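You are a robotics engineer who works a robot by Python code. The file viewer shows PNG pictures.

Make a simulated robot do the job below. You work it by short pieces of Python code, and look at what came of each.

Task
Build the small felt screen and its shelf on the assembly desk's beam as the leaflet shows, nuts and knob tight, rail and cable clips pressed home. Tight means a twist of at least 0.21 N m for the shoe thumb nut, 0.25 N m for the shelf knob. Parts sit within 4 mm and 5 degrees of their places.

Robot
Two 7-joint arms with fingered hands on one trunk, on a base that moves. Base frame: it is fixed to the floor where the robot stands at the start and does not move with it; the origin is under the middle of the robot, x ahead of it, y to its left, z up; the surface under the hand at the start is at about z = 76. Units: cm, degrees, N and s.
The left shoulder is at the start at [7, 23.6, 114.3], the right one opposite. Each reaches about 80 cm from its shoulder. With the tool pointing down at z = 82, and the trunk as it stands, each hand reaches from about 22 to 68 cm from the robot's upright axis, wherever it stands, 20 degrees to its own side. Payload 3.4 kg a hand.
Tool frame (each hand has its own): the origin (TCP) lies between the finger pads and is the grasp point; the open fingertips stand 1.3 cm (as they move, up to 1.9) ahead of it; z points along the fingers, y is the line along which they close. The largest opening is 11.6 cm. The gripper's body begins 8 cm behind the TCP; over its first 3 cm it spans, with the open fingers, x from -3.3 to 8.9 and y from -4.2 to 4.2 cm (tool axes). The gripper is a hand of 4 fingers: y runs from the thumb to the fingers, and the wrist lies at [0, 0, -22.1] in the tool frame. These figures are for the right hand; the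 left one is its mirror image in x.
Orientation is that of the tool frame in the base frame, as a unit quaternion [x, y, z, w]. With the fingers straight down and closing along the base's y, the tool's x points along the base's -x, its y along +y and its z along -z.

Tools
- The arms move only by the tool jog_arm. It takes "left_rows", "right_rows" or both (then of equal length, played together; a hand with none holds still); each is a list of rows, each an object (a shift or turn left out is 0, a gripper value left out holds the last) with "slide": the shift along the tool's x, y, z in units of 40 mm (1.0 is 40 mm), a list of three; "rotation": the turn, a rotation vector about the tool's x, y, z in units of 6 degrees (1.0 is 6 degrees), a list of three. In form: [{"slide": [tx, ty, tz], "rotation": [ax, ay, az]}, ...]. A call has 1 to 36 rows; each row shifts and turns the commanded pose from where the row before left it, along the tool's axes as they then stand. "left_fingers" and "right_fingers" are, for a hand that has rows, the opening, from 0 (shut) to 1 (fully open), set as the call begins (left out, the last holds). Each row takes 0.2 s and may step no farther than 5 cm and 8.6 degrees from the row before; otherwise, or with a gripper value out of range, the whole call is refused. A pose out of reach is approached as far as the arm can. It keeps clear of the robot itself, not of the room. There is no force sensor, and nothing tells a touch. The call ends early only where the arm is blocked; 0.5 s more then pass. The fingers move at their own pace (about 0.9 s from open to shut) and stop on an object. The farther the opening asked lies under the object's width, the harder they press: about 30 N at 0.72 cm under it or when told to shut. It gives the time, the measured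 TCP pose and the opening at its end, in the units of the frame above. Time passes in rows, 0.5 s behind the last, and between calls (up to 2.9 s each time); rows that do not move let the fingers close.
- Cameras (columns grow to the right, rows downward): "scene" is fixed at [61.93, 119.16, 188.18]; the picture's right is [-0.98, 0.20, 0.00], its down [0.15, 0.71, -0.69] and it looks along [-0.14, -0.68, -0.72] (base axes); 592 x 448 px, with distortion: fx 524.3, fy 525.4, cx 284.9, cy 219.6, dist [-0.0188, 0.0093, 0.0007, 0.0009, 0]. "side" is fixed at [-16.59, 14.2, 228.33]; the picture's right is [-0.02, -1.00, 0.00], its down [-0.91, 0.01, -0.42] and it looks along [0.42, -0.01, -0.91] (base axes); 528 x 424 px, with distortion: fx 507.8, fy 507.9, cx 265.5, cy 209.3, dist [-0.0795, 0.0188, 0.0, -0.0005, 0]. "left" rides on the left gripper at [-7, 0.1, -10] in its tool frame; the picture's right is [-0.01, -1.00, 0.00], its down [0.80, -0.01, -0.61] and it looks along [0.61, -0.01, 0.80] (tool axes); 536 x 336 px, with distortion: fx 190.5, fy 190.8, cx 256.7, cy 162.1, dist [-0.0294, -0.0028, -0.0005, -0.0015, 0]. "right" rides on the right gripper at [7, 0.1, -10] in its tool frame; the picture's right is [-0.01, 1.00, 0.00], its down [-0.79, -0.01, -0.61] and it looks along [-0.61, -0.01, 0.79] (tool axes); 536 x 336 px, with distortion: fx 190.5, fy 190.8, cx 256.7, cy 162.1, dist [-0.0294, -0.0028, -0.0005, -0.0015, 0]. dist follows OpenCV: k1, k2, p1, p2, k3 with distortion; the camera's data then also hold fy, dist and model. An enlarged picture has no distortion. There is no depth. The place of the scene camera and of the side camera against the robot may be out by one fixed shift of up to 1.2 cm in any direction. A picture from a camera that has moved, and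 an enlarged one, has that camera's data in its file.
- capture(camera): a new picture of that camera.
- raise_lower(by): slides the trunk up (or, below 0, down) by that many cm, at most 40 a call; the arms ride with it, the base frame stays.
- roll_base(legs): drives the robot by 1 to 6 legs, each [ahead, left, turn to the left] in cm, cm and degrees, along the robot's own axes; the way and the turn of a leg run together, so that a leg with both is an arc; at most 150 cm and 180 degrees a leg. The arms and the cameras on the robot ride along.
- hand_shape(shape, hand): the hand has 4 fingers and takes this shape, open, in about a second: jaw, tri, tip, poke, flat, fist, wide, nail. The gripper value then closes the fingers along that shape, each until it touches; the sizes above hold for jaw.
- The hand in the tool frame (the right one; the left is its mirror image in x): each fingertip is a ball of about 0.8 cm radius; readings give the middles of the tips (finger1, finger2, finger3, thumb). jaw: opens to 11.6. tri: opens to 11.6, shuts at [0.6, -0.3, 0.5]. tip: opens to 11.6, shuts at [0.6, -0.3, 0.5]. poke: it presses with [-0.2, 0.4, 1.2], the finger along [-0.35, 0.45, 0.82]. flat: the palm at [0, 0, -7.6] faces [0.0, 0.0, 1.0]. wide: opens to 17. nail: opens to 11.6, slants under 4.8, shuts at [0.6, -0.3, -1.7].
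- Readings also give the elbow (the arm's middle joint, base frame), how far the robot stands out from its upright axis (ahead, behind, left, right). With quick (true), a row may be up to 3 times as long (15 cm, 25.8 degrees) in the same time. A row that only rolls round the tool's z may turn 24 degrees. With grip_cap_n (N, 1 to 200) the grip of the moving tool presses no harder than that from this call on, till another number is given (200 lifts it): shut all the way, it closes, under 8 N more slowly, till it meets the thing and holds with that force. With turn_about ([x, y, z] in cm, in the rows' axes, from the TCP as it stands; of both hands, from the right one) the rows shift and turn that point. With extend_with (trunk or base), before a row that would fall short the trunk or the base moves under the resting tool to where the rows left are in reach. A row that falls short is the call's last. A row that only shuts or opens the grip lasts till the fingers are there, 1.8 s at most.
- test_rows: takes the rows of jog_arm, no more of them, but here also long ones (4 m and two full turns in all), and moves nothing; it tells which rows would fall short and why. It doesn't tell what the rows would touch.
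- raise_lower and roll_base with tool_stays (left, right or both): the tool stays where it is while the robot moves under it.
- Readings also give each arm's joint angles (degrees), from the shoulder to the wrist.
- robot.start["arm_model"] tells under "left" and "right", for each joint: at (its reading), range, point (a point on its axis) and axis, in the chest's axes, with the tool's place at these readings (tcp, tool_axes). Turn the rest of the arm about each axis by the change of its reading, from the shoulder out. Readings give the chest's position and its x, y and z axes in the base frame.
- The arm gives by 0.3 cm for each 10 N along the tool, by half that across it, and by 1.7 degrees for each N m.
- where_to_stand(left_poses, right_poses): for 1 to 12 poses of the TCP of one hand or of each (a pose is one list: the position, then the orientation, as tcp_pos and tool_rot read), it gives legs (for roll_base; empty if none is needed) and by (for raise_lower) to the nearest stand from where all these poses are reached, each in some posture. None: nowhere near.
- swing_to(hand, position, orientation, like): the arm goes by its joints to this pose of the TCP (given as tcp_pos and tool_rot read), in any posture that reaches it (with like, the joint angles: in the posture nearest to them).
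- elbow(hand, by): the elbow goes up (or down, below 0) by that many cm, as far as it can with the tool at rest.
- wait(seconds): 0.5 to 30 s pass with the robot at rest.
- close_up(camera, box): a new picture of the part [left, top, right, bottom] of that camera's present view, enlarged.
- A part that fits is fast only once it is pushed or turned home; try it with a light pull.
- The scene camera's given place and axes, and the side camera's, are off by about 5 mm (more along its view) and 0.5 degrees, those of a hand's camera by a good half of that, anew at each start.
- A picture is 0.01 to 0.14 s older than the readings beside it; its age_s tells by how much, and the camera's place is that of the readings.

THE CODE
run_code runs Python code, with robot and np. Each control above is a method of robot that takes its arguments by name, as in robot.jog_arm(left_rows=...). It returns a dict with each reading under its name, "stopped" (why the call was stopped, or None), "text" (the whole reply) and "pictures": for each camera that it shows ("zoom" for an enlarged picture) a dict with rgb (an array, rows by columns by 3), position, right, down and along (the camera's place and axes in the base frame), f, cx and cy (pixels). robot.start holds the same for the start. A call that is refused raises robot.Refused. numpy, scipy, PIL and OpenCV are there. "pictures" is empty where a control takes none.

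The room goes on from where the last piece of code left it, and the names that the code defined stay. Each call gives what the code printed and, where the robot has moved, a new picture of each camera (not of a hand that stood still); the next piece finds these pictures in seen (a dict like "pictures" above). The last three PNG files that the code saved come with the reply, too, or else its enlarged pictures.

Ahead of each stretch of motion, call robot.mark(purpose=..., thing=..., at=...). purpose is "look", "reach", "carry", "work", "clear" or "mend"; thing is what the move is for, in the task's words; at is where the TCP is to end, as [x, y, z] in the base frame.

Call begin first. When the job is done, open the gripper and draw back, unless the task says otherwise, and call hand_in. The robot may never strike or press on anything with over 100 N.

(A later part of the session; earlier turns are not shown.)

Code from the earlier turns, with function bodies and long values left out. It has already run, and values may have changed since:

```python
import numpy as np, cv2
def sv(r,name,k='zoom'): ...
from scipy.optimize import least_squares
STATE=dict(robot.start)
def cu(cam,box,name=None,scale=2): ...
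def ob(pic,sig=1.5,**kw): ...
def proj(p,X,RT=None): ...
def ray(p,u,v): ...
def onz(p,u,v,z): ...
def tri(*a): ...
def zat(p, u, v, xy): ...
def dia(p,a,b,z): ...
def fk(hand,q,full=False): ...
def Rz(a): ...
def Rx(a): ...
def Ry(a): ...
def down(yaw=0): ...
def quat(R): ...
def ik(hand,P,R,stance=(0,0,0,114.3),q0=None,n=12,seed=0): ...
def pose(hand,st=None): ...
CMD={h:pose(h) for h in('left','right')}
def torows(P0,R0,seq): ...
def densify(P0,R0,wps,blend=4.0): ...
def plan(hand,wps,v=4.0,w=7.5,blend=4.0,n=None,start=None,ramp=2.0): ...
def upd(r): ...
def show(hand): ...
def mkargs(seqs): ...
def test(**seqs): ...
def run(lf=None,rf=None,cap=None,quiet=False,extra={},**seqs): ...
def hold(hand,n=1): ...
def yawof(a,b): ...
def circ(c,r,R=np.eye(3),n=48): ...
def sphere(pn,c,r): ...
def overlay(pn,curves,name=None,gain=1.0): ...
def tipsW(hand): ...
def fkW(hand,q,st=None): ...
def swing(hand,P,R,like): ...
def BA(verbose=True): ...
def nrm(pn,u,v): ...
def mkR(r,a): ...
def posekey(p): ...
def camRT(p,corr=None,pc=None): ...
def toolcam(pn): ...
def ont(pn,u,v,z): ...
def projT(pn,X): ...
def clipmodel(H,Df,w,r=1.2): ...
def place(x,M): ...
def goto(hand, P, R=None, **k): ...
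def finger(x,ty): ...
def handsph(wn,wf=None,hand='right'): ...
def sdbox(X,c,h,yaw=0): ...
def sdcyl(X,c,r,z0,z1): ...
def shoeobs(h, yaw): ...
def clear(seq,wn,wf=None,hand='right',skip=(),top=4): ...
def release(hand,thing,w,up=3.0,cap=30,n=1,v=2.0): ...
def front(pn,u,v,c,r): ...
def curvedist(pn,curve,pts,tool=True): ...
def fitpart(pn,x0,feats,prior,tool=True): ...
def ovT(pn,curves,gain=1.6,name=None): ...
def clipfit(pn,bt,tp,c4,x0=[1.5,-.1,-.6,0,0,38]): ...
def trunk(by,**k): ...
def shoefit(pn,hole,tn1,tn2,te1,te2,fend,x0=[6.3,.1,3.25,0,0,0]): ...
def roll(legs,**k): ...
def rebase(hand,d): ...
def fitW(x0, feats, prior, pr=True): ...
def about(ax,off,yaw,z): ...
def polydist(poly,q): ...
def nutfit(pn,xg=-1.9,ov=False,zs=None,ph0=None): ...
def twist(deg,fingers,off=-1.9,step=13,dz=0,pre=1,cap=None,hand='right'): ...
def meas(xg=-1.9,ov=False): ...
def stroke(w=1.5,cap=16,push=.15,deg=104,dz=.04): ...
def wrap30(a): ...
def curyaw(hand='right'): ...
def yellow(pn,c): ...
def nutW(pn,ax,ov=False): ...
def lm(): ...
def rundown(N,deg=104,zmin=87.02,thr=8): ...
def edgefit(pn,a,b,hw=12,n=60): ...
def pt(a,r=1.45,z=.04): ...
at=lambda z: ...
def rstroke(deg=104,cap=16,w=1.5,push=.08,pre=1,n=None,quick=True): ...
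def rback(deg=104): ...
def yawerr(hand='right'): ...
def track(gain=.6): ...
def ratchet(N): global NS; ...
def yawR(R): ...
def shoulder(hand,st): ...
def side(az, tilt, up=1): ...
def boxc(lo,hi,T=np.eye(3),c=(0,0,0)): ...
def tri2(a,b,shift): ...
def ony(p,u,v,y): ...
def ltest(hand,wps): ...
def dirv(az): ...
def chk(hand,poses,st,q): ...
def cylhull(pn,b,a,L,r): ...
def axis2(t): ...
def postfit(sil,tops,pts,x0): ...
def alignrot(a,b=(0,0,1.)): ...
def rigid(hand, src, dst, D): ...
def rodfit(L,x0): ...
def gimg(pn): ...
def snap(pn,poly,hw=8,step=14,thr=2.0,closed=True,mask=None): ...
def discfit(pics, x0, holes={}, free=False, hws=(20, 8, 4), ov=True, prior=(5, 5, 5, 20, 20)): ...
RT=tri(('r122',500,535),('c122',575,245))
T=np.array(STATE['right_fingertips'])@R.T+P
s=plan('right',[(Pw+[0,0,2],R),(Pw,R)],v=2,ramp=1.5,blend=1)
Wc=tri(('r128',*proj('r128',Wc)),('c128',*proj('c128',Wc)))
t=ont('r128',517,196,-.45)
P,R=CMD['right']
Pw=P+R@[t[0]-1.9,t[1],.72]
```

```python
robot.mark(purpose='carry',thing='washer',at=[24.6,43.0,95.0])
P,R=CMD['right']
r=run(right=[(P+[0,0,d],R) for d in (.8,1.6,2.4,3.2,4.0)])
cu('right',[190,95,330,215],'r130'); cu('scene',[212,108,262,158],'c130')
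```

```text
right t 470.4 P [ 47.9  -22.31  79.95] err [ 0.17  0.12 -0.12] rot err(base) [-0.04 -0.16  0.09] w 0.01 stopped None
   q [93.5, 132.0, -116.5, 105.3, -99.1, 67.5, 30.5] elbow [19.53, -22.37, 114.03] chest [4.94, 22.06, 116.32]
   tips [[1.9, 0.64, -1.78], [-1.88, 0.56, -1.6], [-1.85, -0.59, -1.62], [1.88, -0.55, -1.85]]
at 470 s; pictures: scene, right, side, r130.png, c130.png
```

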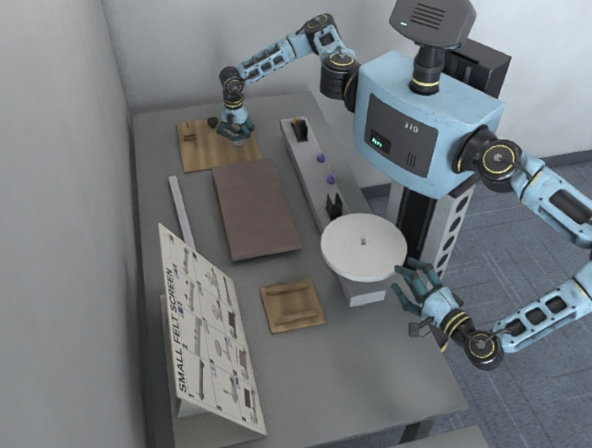

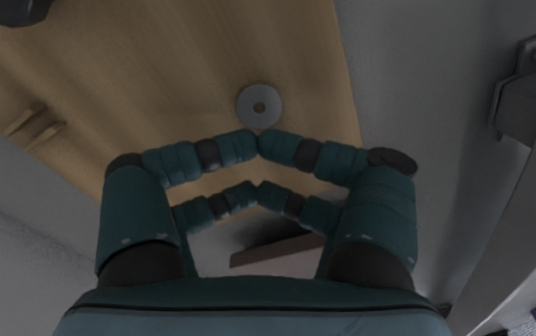

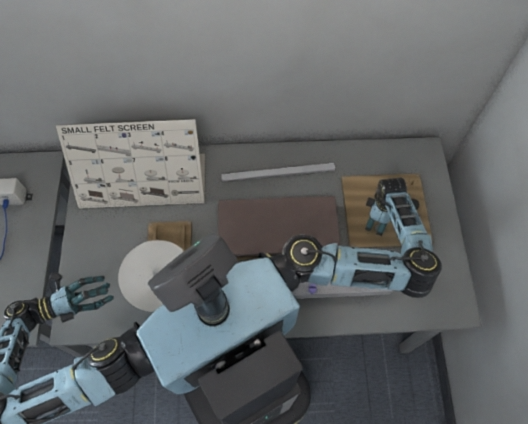

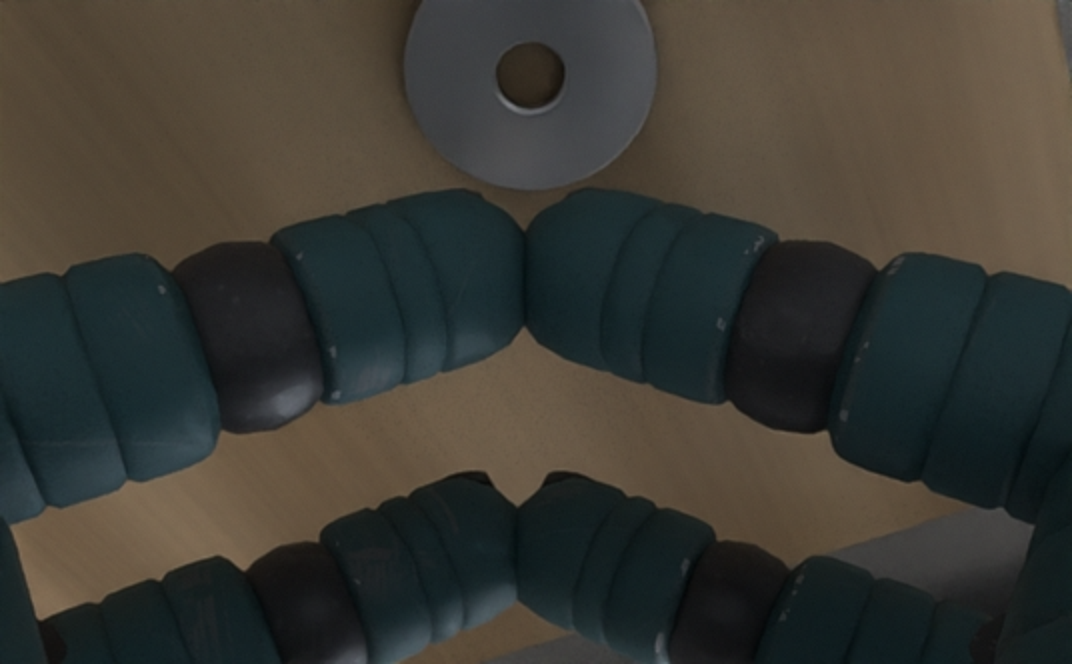

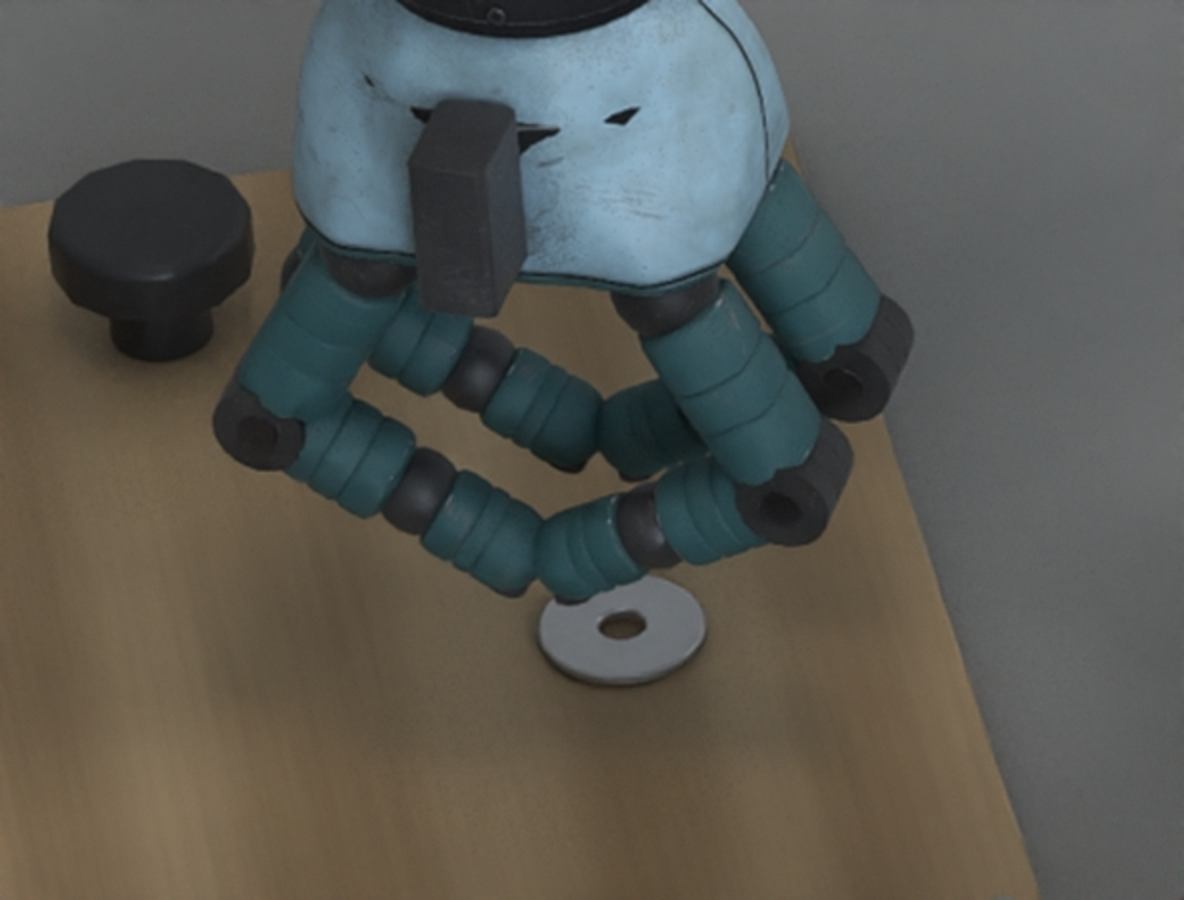

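```python
t=ont('r130',530.5,78,2.83); print(t)
robot.mark(purpose='mend',thing='washer',at=[47.8,-22.2,75.9])
P,R=CMD['right']; Pw=P+R@[t[0]-1.9,t[1],4.0]
s=hold('right',1)+[(P+(Pw-P)*k,R) for k in (.2,.5,.78,.93,1.0)]
r=run(right=s,rf=4.0/11.6,cap=30)
cu('right',[190,95,330,215],'r131')
r=run(right=[(Pw-[0,0,.12],R),(Pw-[0,0,.25],R)]+[(Pw-[0,0,.25],R)]*6,rf=0,cap=5)
cu('right',[190,95,330,215],'r132'); cu('scene',[222,128,254,158],'c132')
```

```text
[1.88 0.14 2.83]
right t 472.9 P [ 47.74 -22.24  76.13] err [0.13 0.11 0.06] rot err(base) [-0.13 -0.22  0.09] w 3.93 stopped None
   q [95.0, 129.1, -123.9, 101.6, -100.1, 61.3, 30.9] elbow [21.22, -21.94, 113.14] chest [4.91, 22.06, 116.04]
   tips [[1.91, 2.64, -1.64], [-1.93, 2.57, -1.6], [-1.86, -2.58, -1.56], [1.94, -2.63, -1.57]]
right t 474.8 P [ 47.65 -22.22  75.92] err [0.04 0.13 0.1 ] rot err(base) [-0.13 -0.22  0.09] w 1.32 stopped None
   q [95.1, 129.0, -124.3, 101.6, -100.4, 60.9, 31.2] elbow [21.06, -22.37, 113.37] chest [4.92, 22.08, 116.01]
   tips [[1.88, 1.85, -1.74], [-1.85, 0.64, -1.72], [-1.96, -0.72, -1.84], [1.95, -1.78, -1.81]]
at 475 s; pictures: scene, right, side, r131.png, r132.png, c132.png
```

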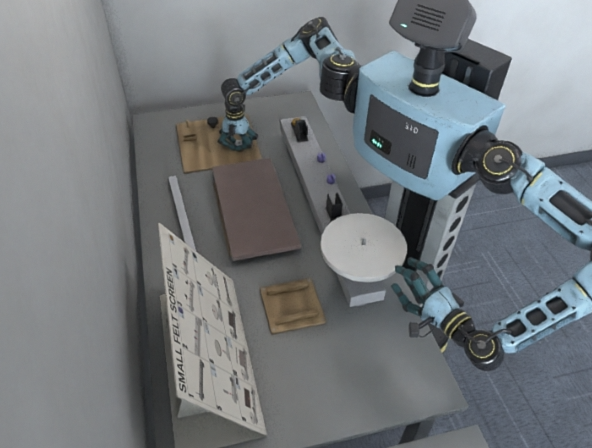

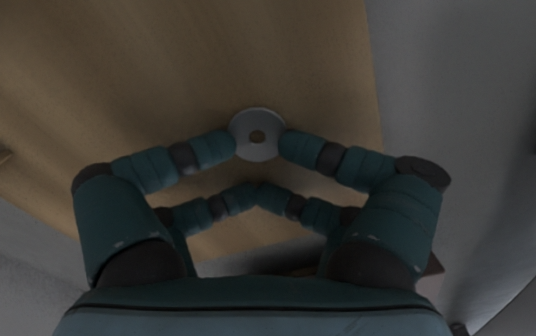

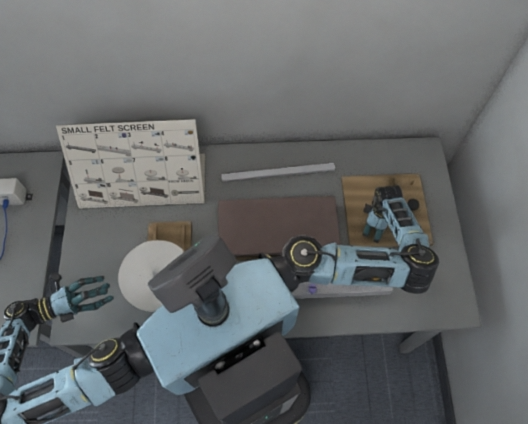

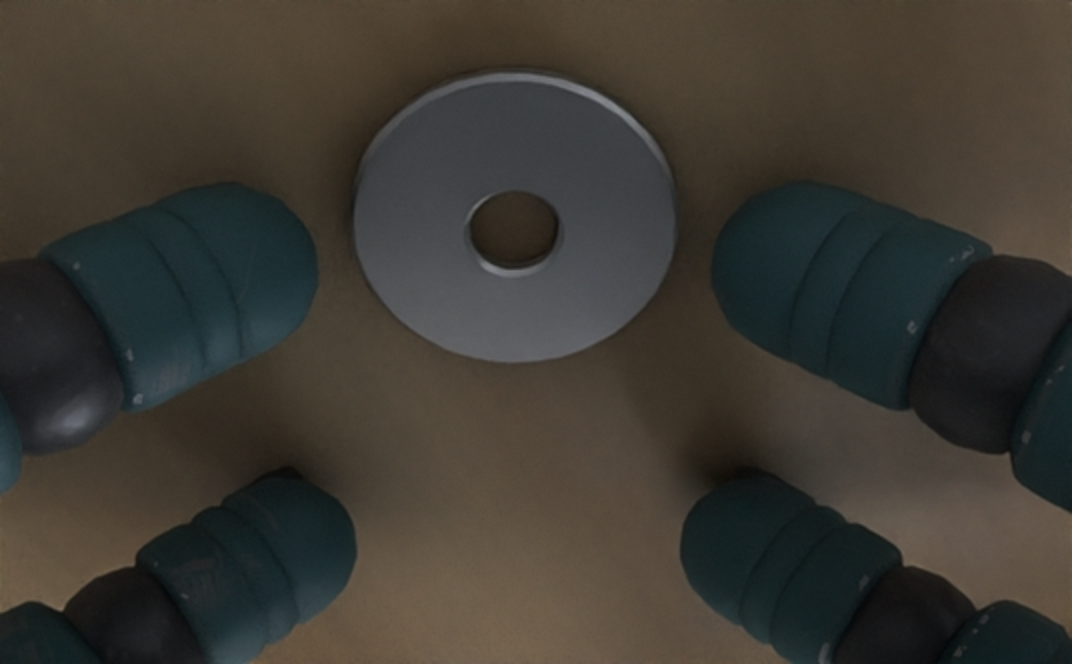

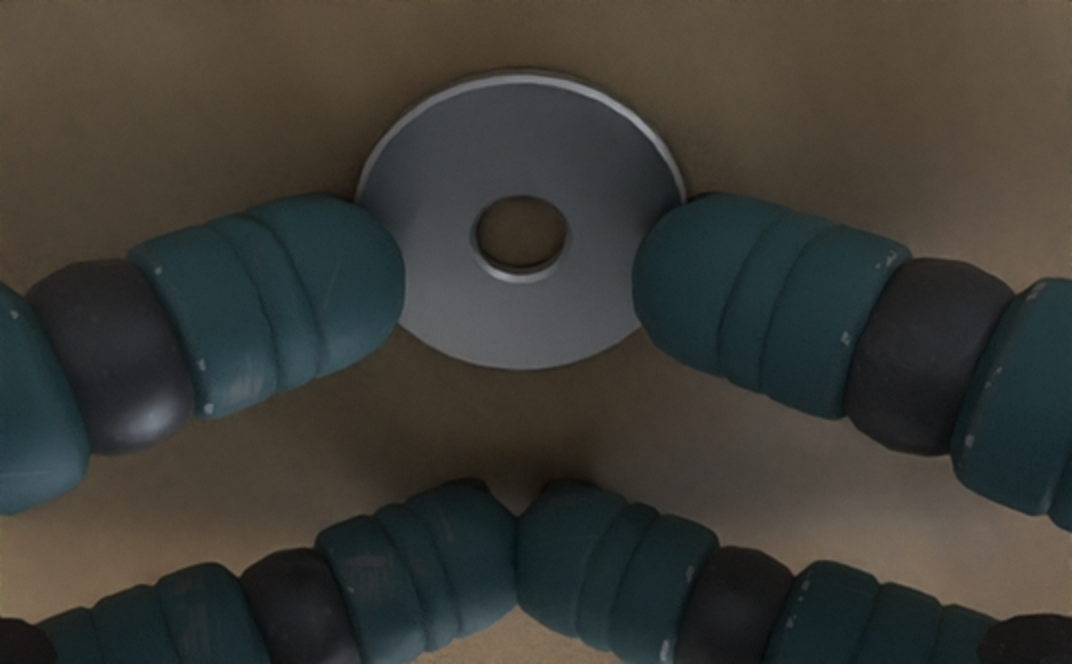

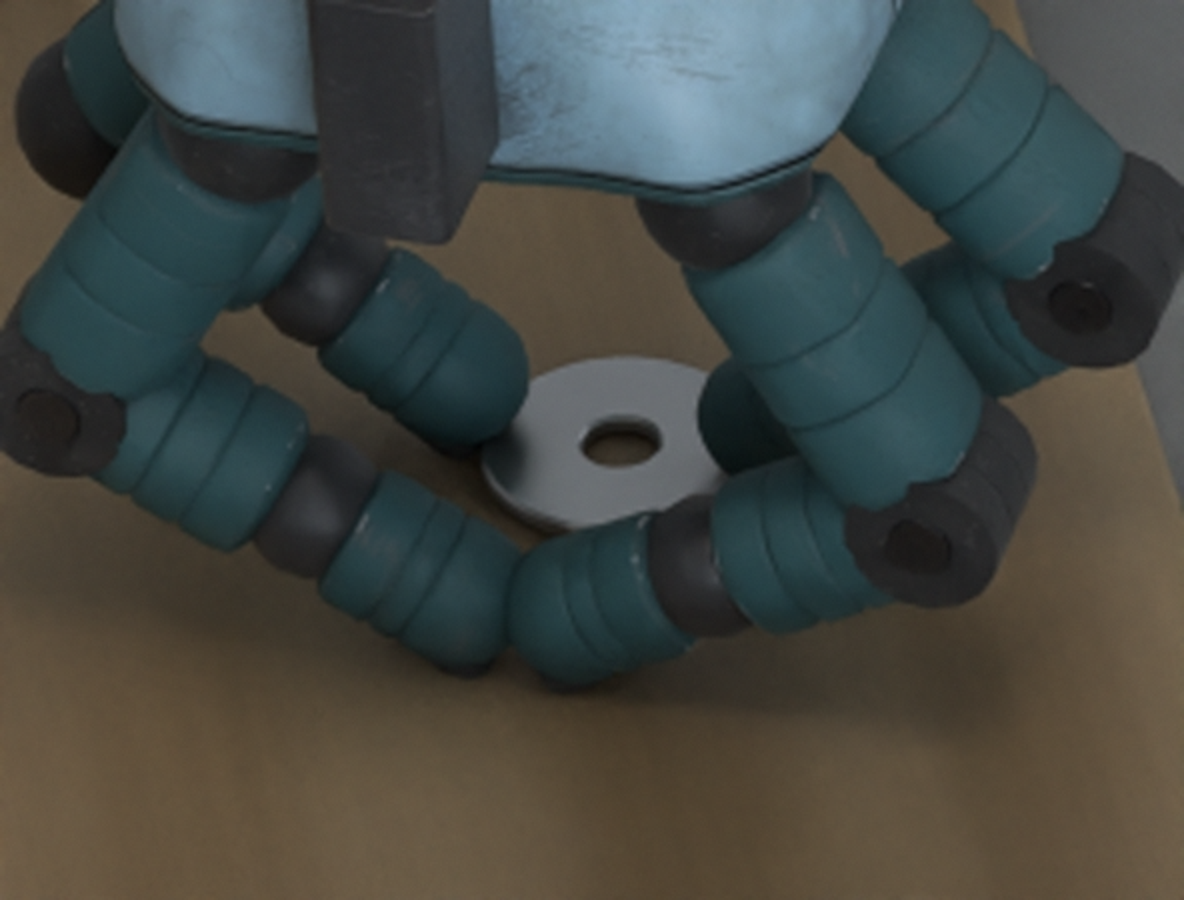

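```python
r=run(right=hold('right',3),rf=0,cap=11)
cu('right',[190,95,330,215],'r133'); cu('scene',[222,128,254,158],'c133')
```

```text
right t 475.5 P [ 47.65 -22.23  75.92] err [0.04 0.12 0.1 ] rot err(base) [-0.19 -0.12  0.09] w 1.29 stopped None
   q [95.1, 128.9, -124.3, 101.6, -100.5, 60.9, 31.3] elbow [21.11, -22.24, 112.93] chest [4.92, 22.08, 116.01]
   tips [[1.88, 1.85, -1.74], [-1.85, 0.48, -1.9], [-1.93, -0.63, -1.99], [1.93, -1.61, -1.77]]
at 476 s; pictures: scene, side, r133.png, c133.png
```

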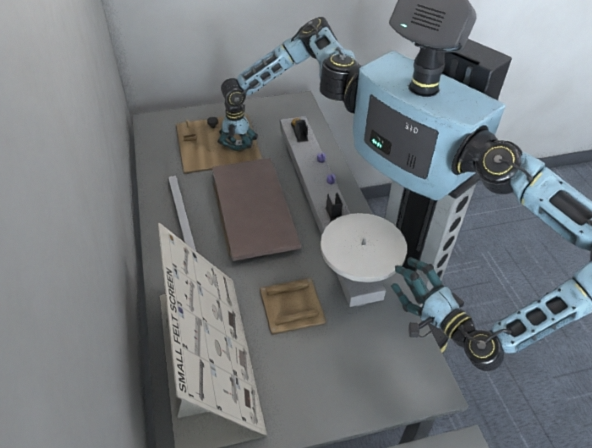

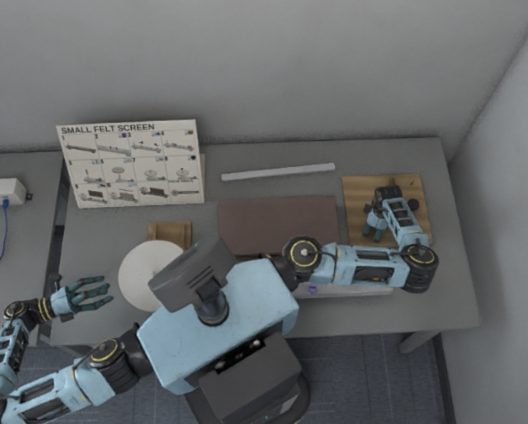

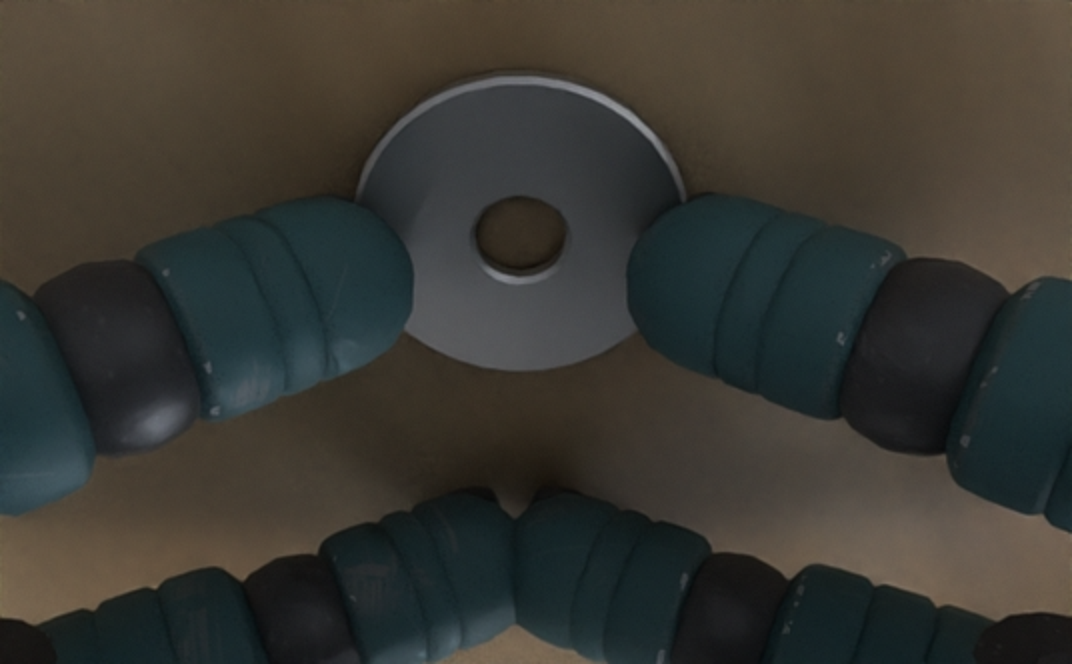

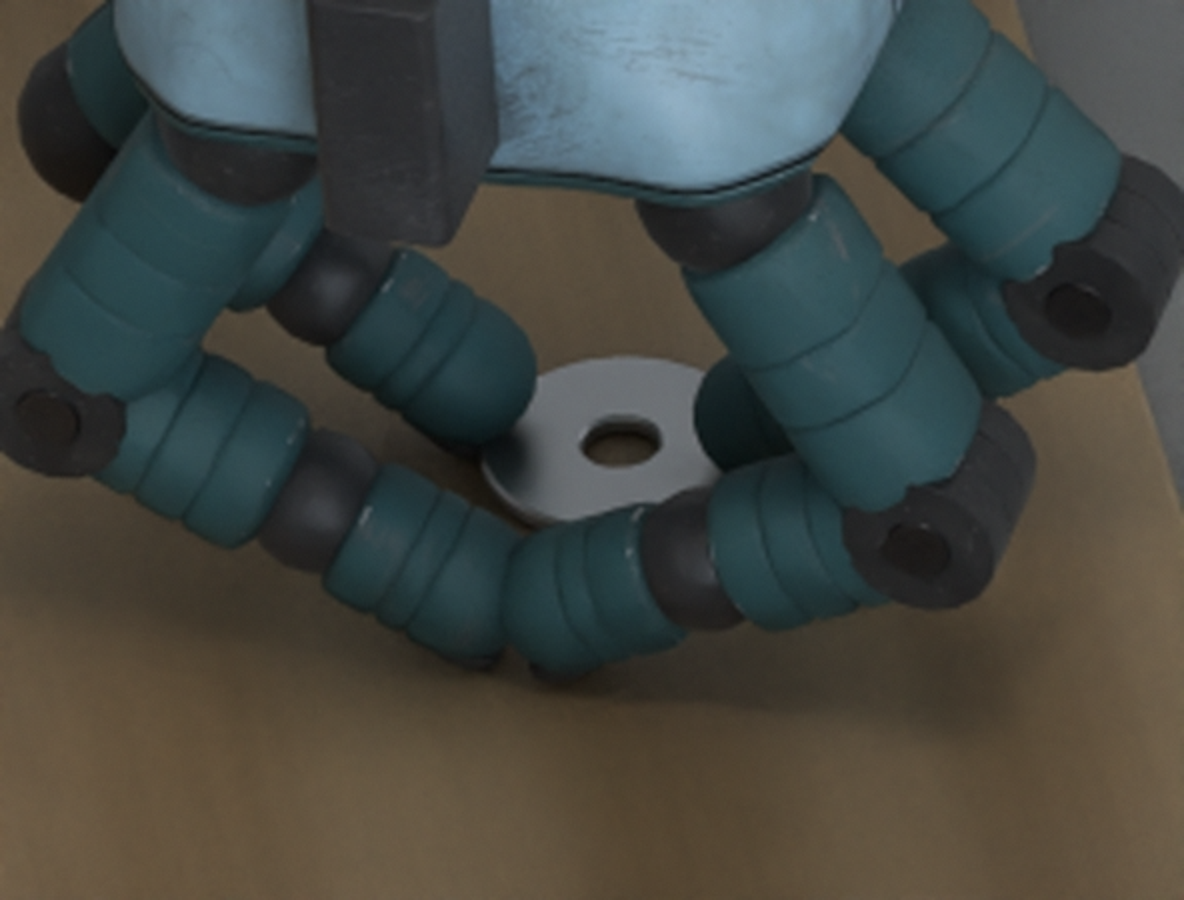

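```python
r=run(right=hold('right',2),rf=0,cap=18)
cu('right',[190,95,330,215],'r134'); cu('scene',[222,128,254,158],'c134')
```

```text
right t 476.0 P [ 47.65 -22.23  75.91] err [0.04 0.12 0.09] rot err(base) [-0.19 -0.12  0.09] w 1.28 stopped None
   q [95.1, 128.9, -124.3, 101.6, -100.5, 61.0, 31.3] elbow [21.11, -22.24, 112.93] chest [4.92, 22.08, 116.01]
   tips [[1.88, 1.85, -1.74], [-1.85, 0.48, -1.9], [-1.93, -0.63, -1.99], [1.93, -1.61, -1.77]]
at 476 s; pictures: scene, side, r134.png, c134.png
```

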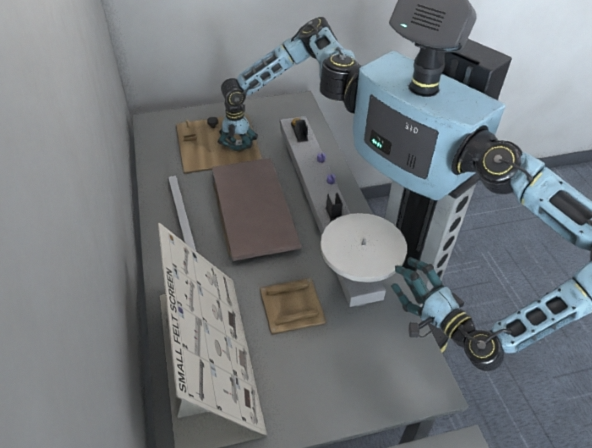

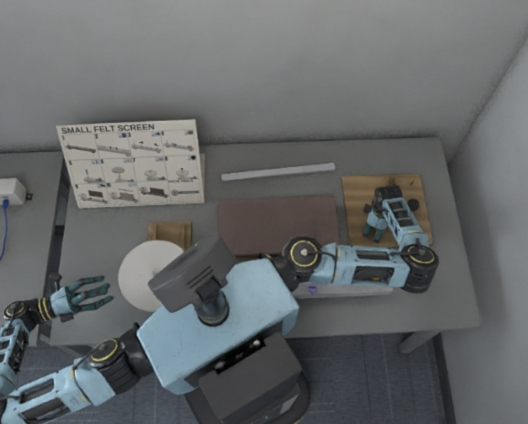

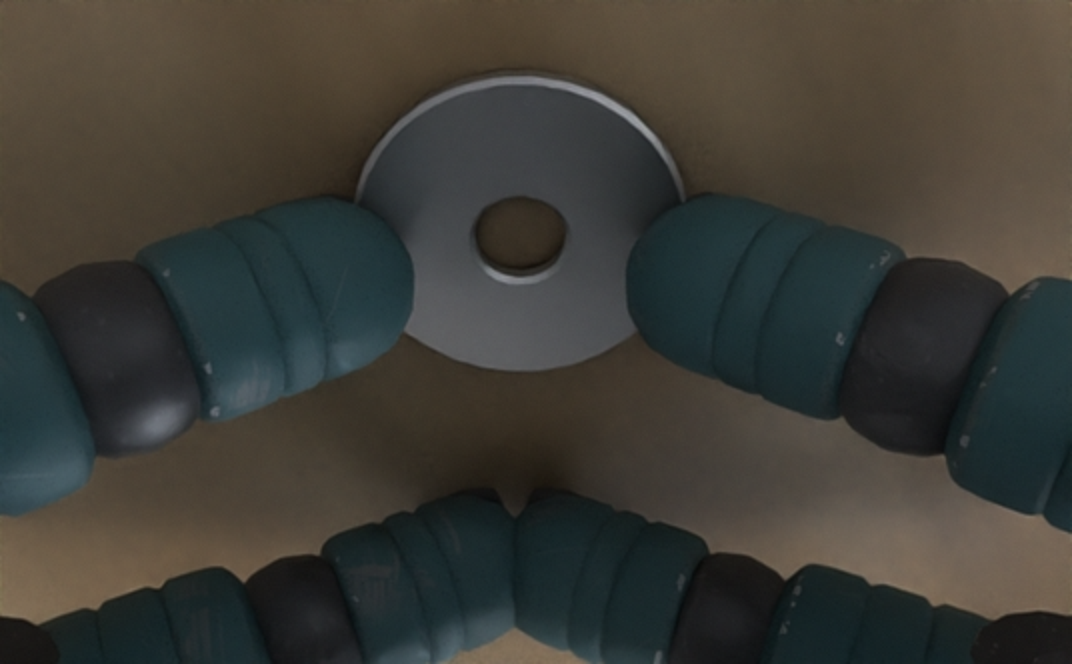

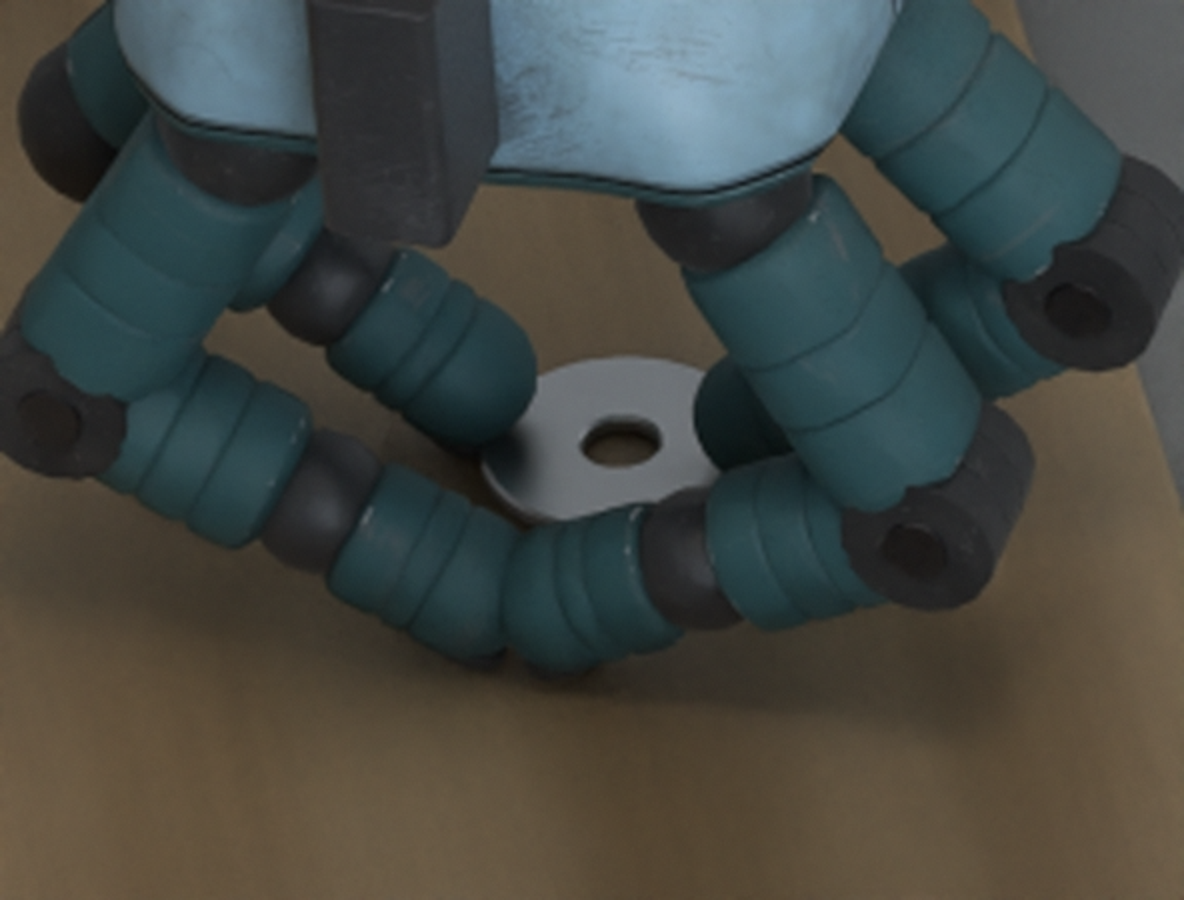

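```python
P,R=CMD['right']
r=run(right=[(P+[0,0,d],R) for d in (.2,.45,.8,1.2,1.6)])
cu('right',[190,95,330,215],'r135'); cu('scene',[222,124,254,154],'c135')
```

```text
right t 477.8 P [ 47.77 -22.25  77.34] err [ 0.16  0.1  -0.08] rot err(base) [-0.04 -0.16  0.25] w 1.25 stopped None
   q [93.6, 130.0, -121.0, 103.1, -99.5, 62.9, 30.9] elbow [20.62, -22.02, 113.58] chest [4.98, 22.05, 116.08]
   tips [[1.92, 1.72, -1.8], [-1.85, 0.48, -1.9], [-1.93, -0.63, -1.99], [1.88, -1.71, -1.91]]
at 478 s; pictures: scene, right, side, r135.png, c135.png
```

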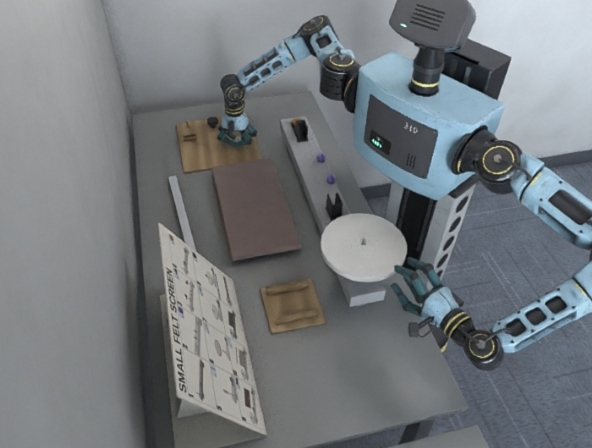

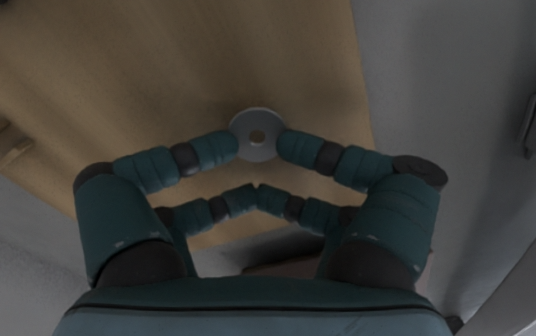

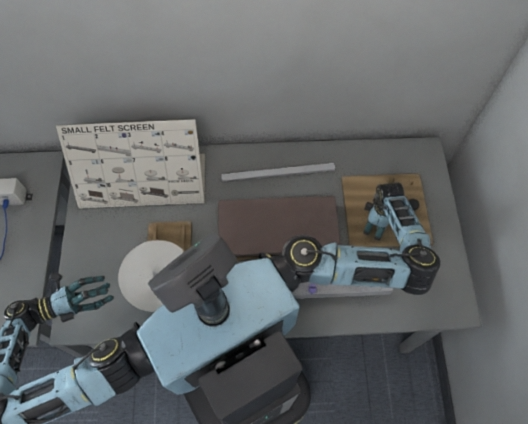

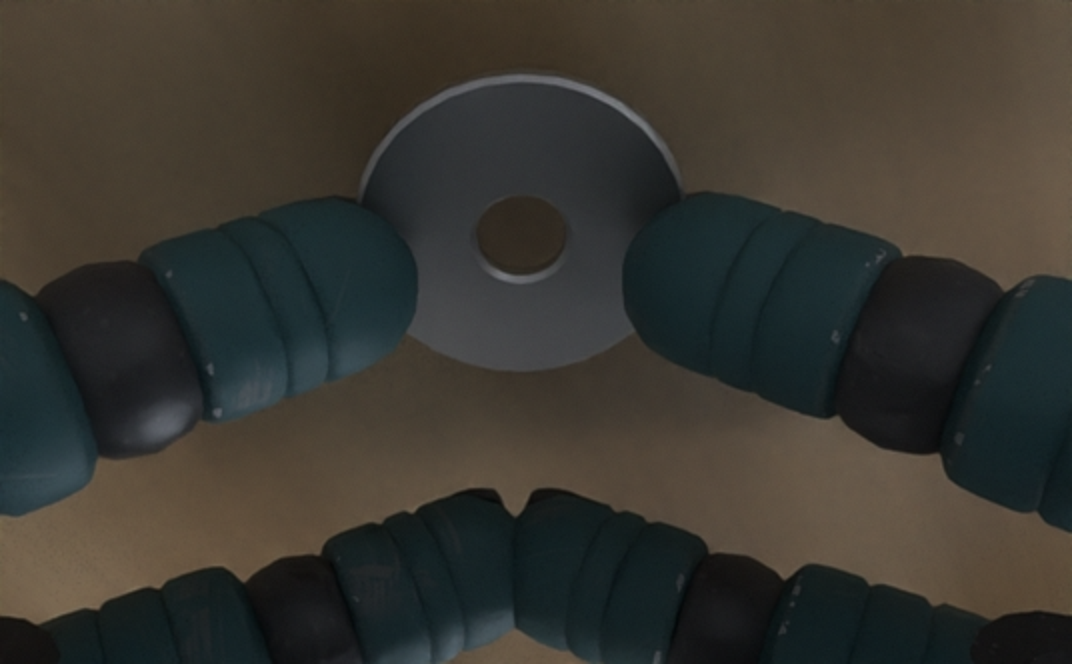

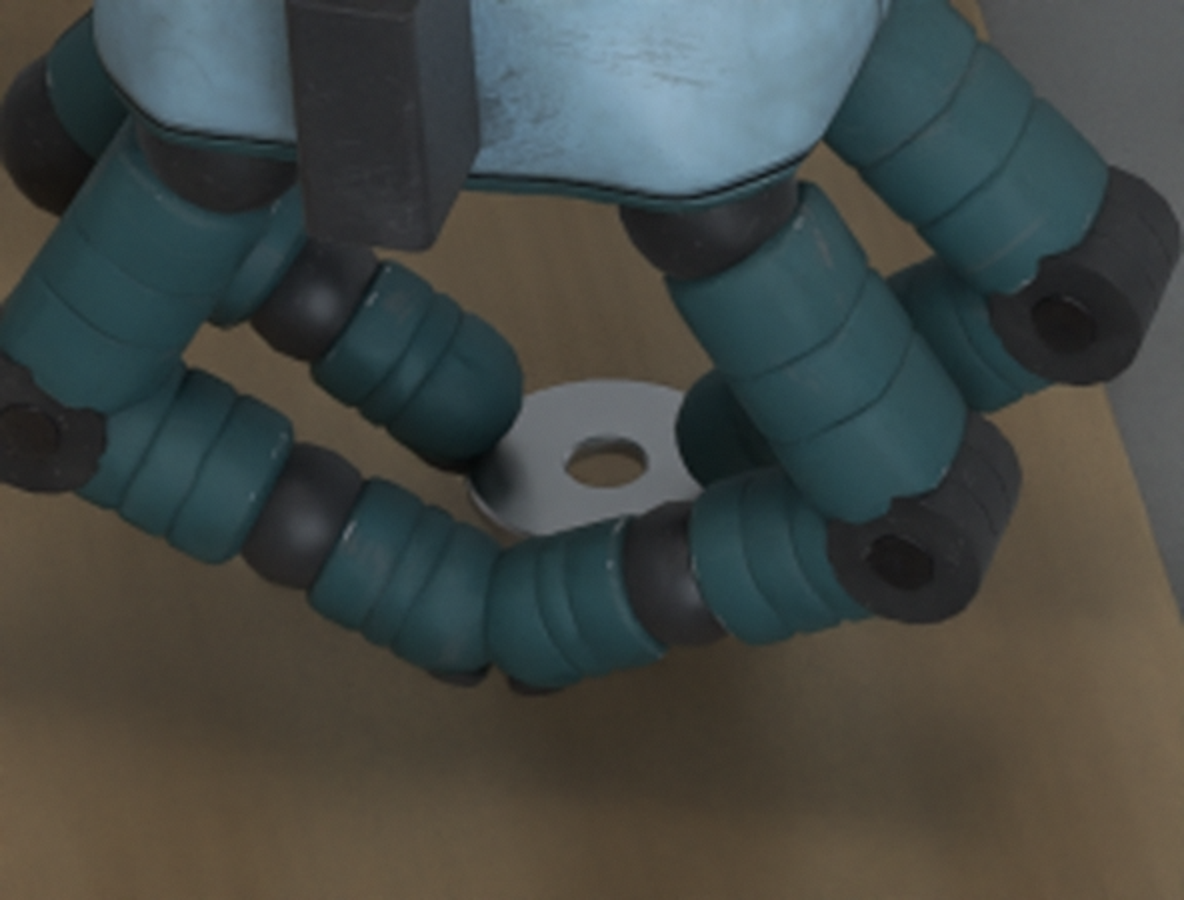

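```python
robot.mark(purpose='carry',thing='washer',at=[24.6,43.0,94.8])
P,R=CMD['right']; Rw=down(195); Ph=RT-Rw@[1.9,0,0]+[0,0,5.5-.95]
s=plan('right',[(P+[0,0,6],R),(np.array([53,-5,91.]),down(105)),(np.array([49,26,101.]),down(160)),(Ph+[6,-1,0.3],down(190)),(Ph,Rw)],v=4.5,w=7.5,blend=8,ramp=3)
print(len(s)); r=test(right=s)
if 'every row' in r['text']:
    r=run(right=s)
    cu('right',[190,70,330,190],'r136'); cu('left',[225,55,335,125],'l136')
```

```text
24
every row is in reach
right fingertips at the last pose, as now bent (base frame): [[26.9, 42.1, 103.5], [23.0, 42.3, 103.6], [22.7, 43.3, 103.6], [26.1, 45.4, 103.6]]
right t 483.6 P [ 24.71  43.36 101.73] err [ 0.14  0.25 -0.18] rot err(base) [-0.23 -0.03  0.06] w 1.26 stopped None
   q [102.5, 1.3, -84.4, 107.4, -76.5, 91.9, 31.9] elbow [44.59, 20.1, 122.55] chest [5.03, 22.3, 116.1]
   tips [[1.87, 1.69, -1.89], [-1.85, 0.48, -1.9], [-1.93, -0.63, -1.99], [1.88, -1.71, -1.91]]
at 484 s; pictures: scene, right, side, r136.png, l136.png
```

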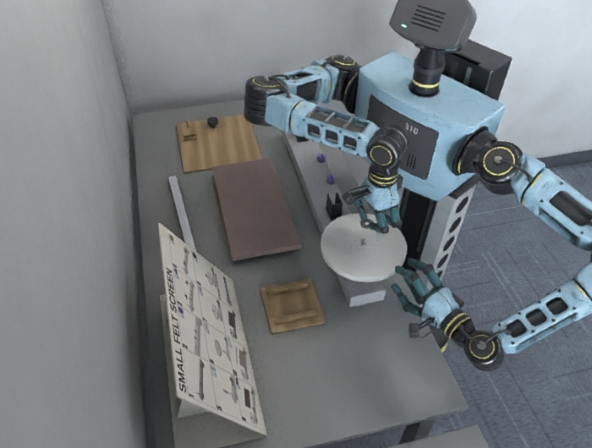

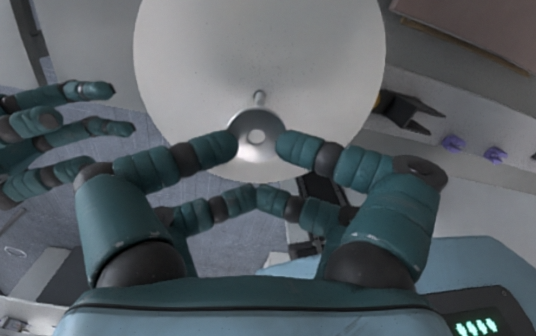

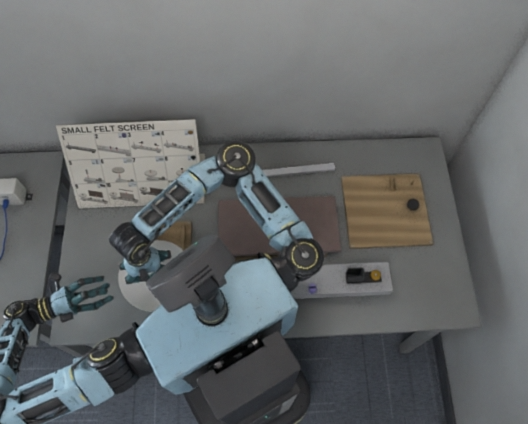

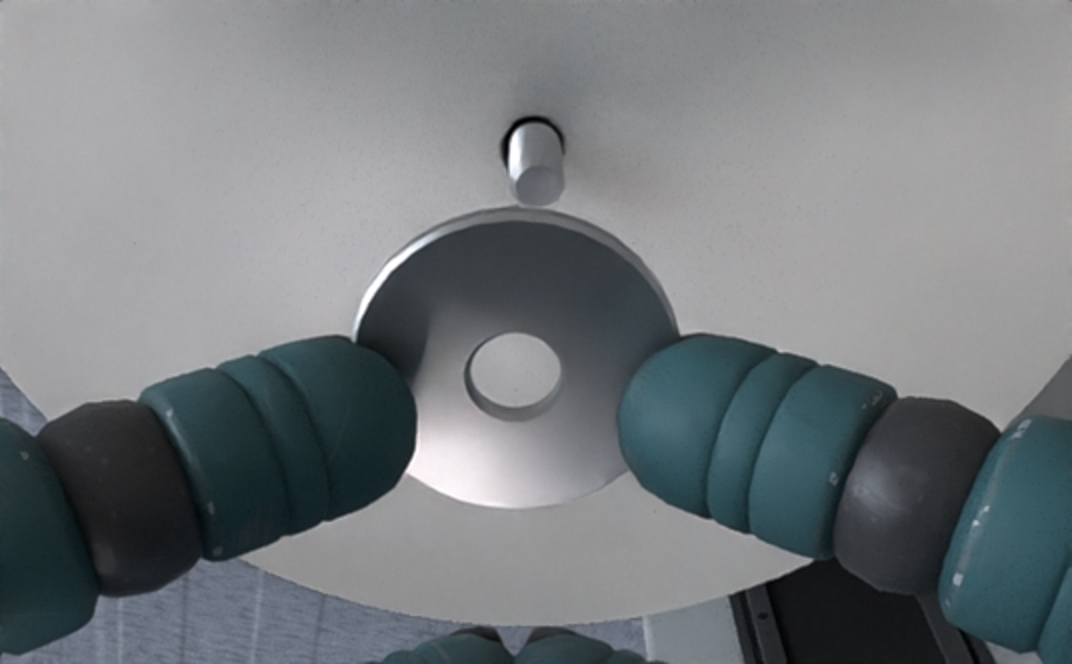

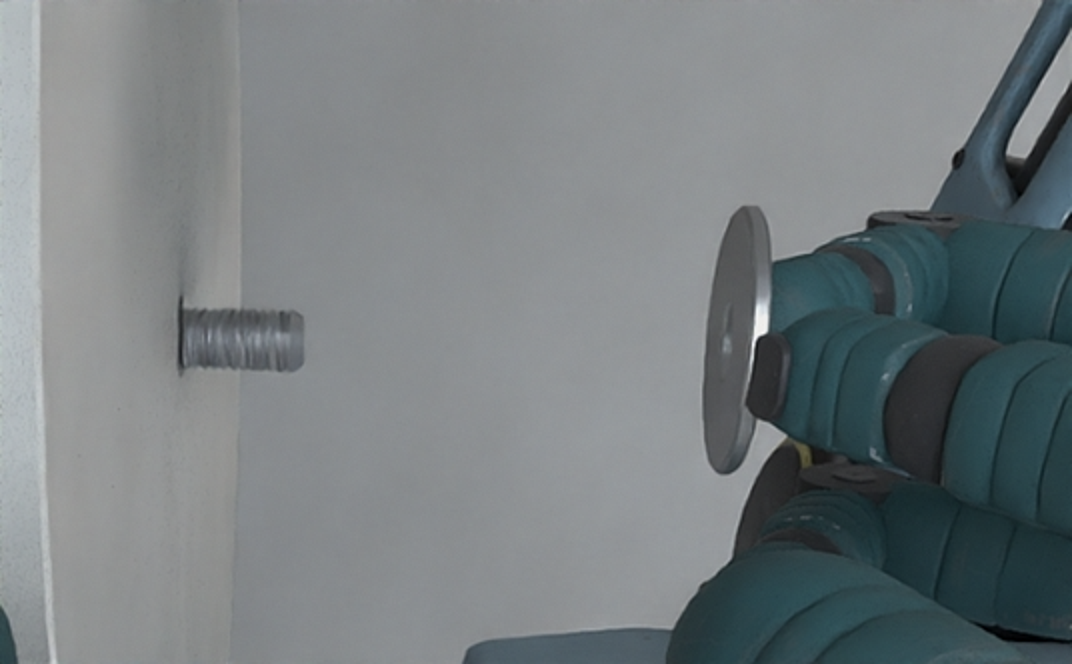

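```python
rt=tri(('r136',538,184),('l136',304,342)); wb=tri(('r136',514.5,365),('l136',727,340))
print(rt,proj('r136',rt),proj('l136',rt)); print(wb,proj('r136',wb),proj('l136',wb)); print('d',wb-rt)
# tilt of the washer from its outline
def f(x):
    a=axis2(x[3:5]); return np.concatenate([polydist(cylhull('l136',x[:3],a,.22,1.57),np.array([(750,206),(768,235),(725,474),(704,410),(704,340),(715,260),(732,218),(750,440)],float)),polydist(cylhull('r136',x[:3],a,.22,1.57),np.array([(520,206),(430,232),(365,300),(600,225),(665,300),(515,508),(440,493),(590,492)],float)),(x[:3]-wb)*30])
o=least_squares(f,np.r_[wb,0,0]); print(o.x,o.fun.round(1))
D=alignrot(axis2(o.x[3:5]*.8)); t1=rigid('right',o.x[:3],rt+[0,0,.6],D)
r=run(right=plan('right',[t1],v=2,ramp=1.5))
cu('right',[190,70,330,190],'r137'); cu('left',[225,55,335,125],'l137')
```

```text
[26.42 43.52 97.07] [538.54 180.54] [305.12 345.65]
[ 26.56  43.89 102.54] [516.32 357.42] [729.36 345.6 ]
d [0.13 0.37 5.46]
[ 26.51  43.86 102.52   2.61  -0.36] [ 9.8  1.8 -3.3  0.6  2.1  1.8  0.6 -6.8 -1.7 -3.2  1.9 -0.3 -2.5  3.2  4.6  3.  -1.5 -0.7 -0.6]
right t 484.9 P [24.58 42.97 96.94] err [ 0.06  0.21 -0.06] rot err(base) [ 0.09  0.09 -0.05] w 1.26 stopped None
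   q [99.6, 0.7, -90.7, 110.3, -82.5, 87.7, 34.4] elbow [44.94, 20.63, 120.87] chest [5.02, 22.3, 116.1]
   tips [[1.87, 1.69, -1.89], [-1.85, 0.48, -1.9], [-1.93, -0.63, -1.99], [1.88, -1.71, -1.91]]
at 485 s; pictures: scene, right, side, r137.png, l137.png
```

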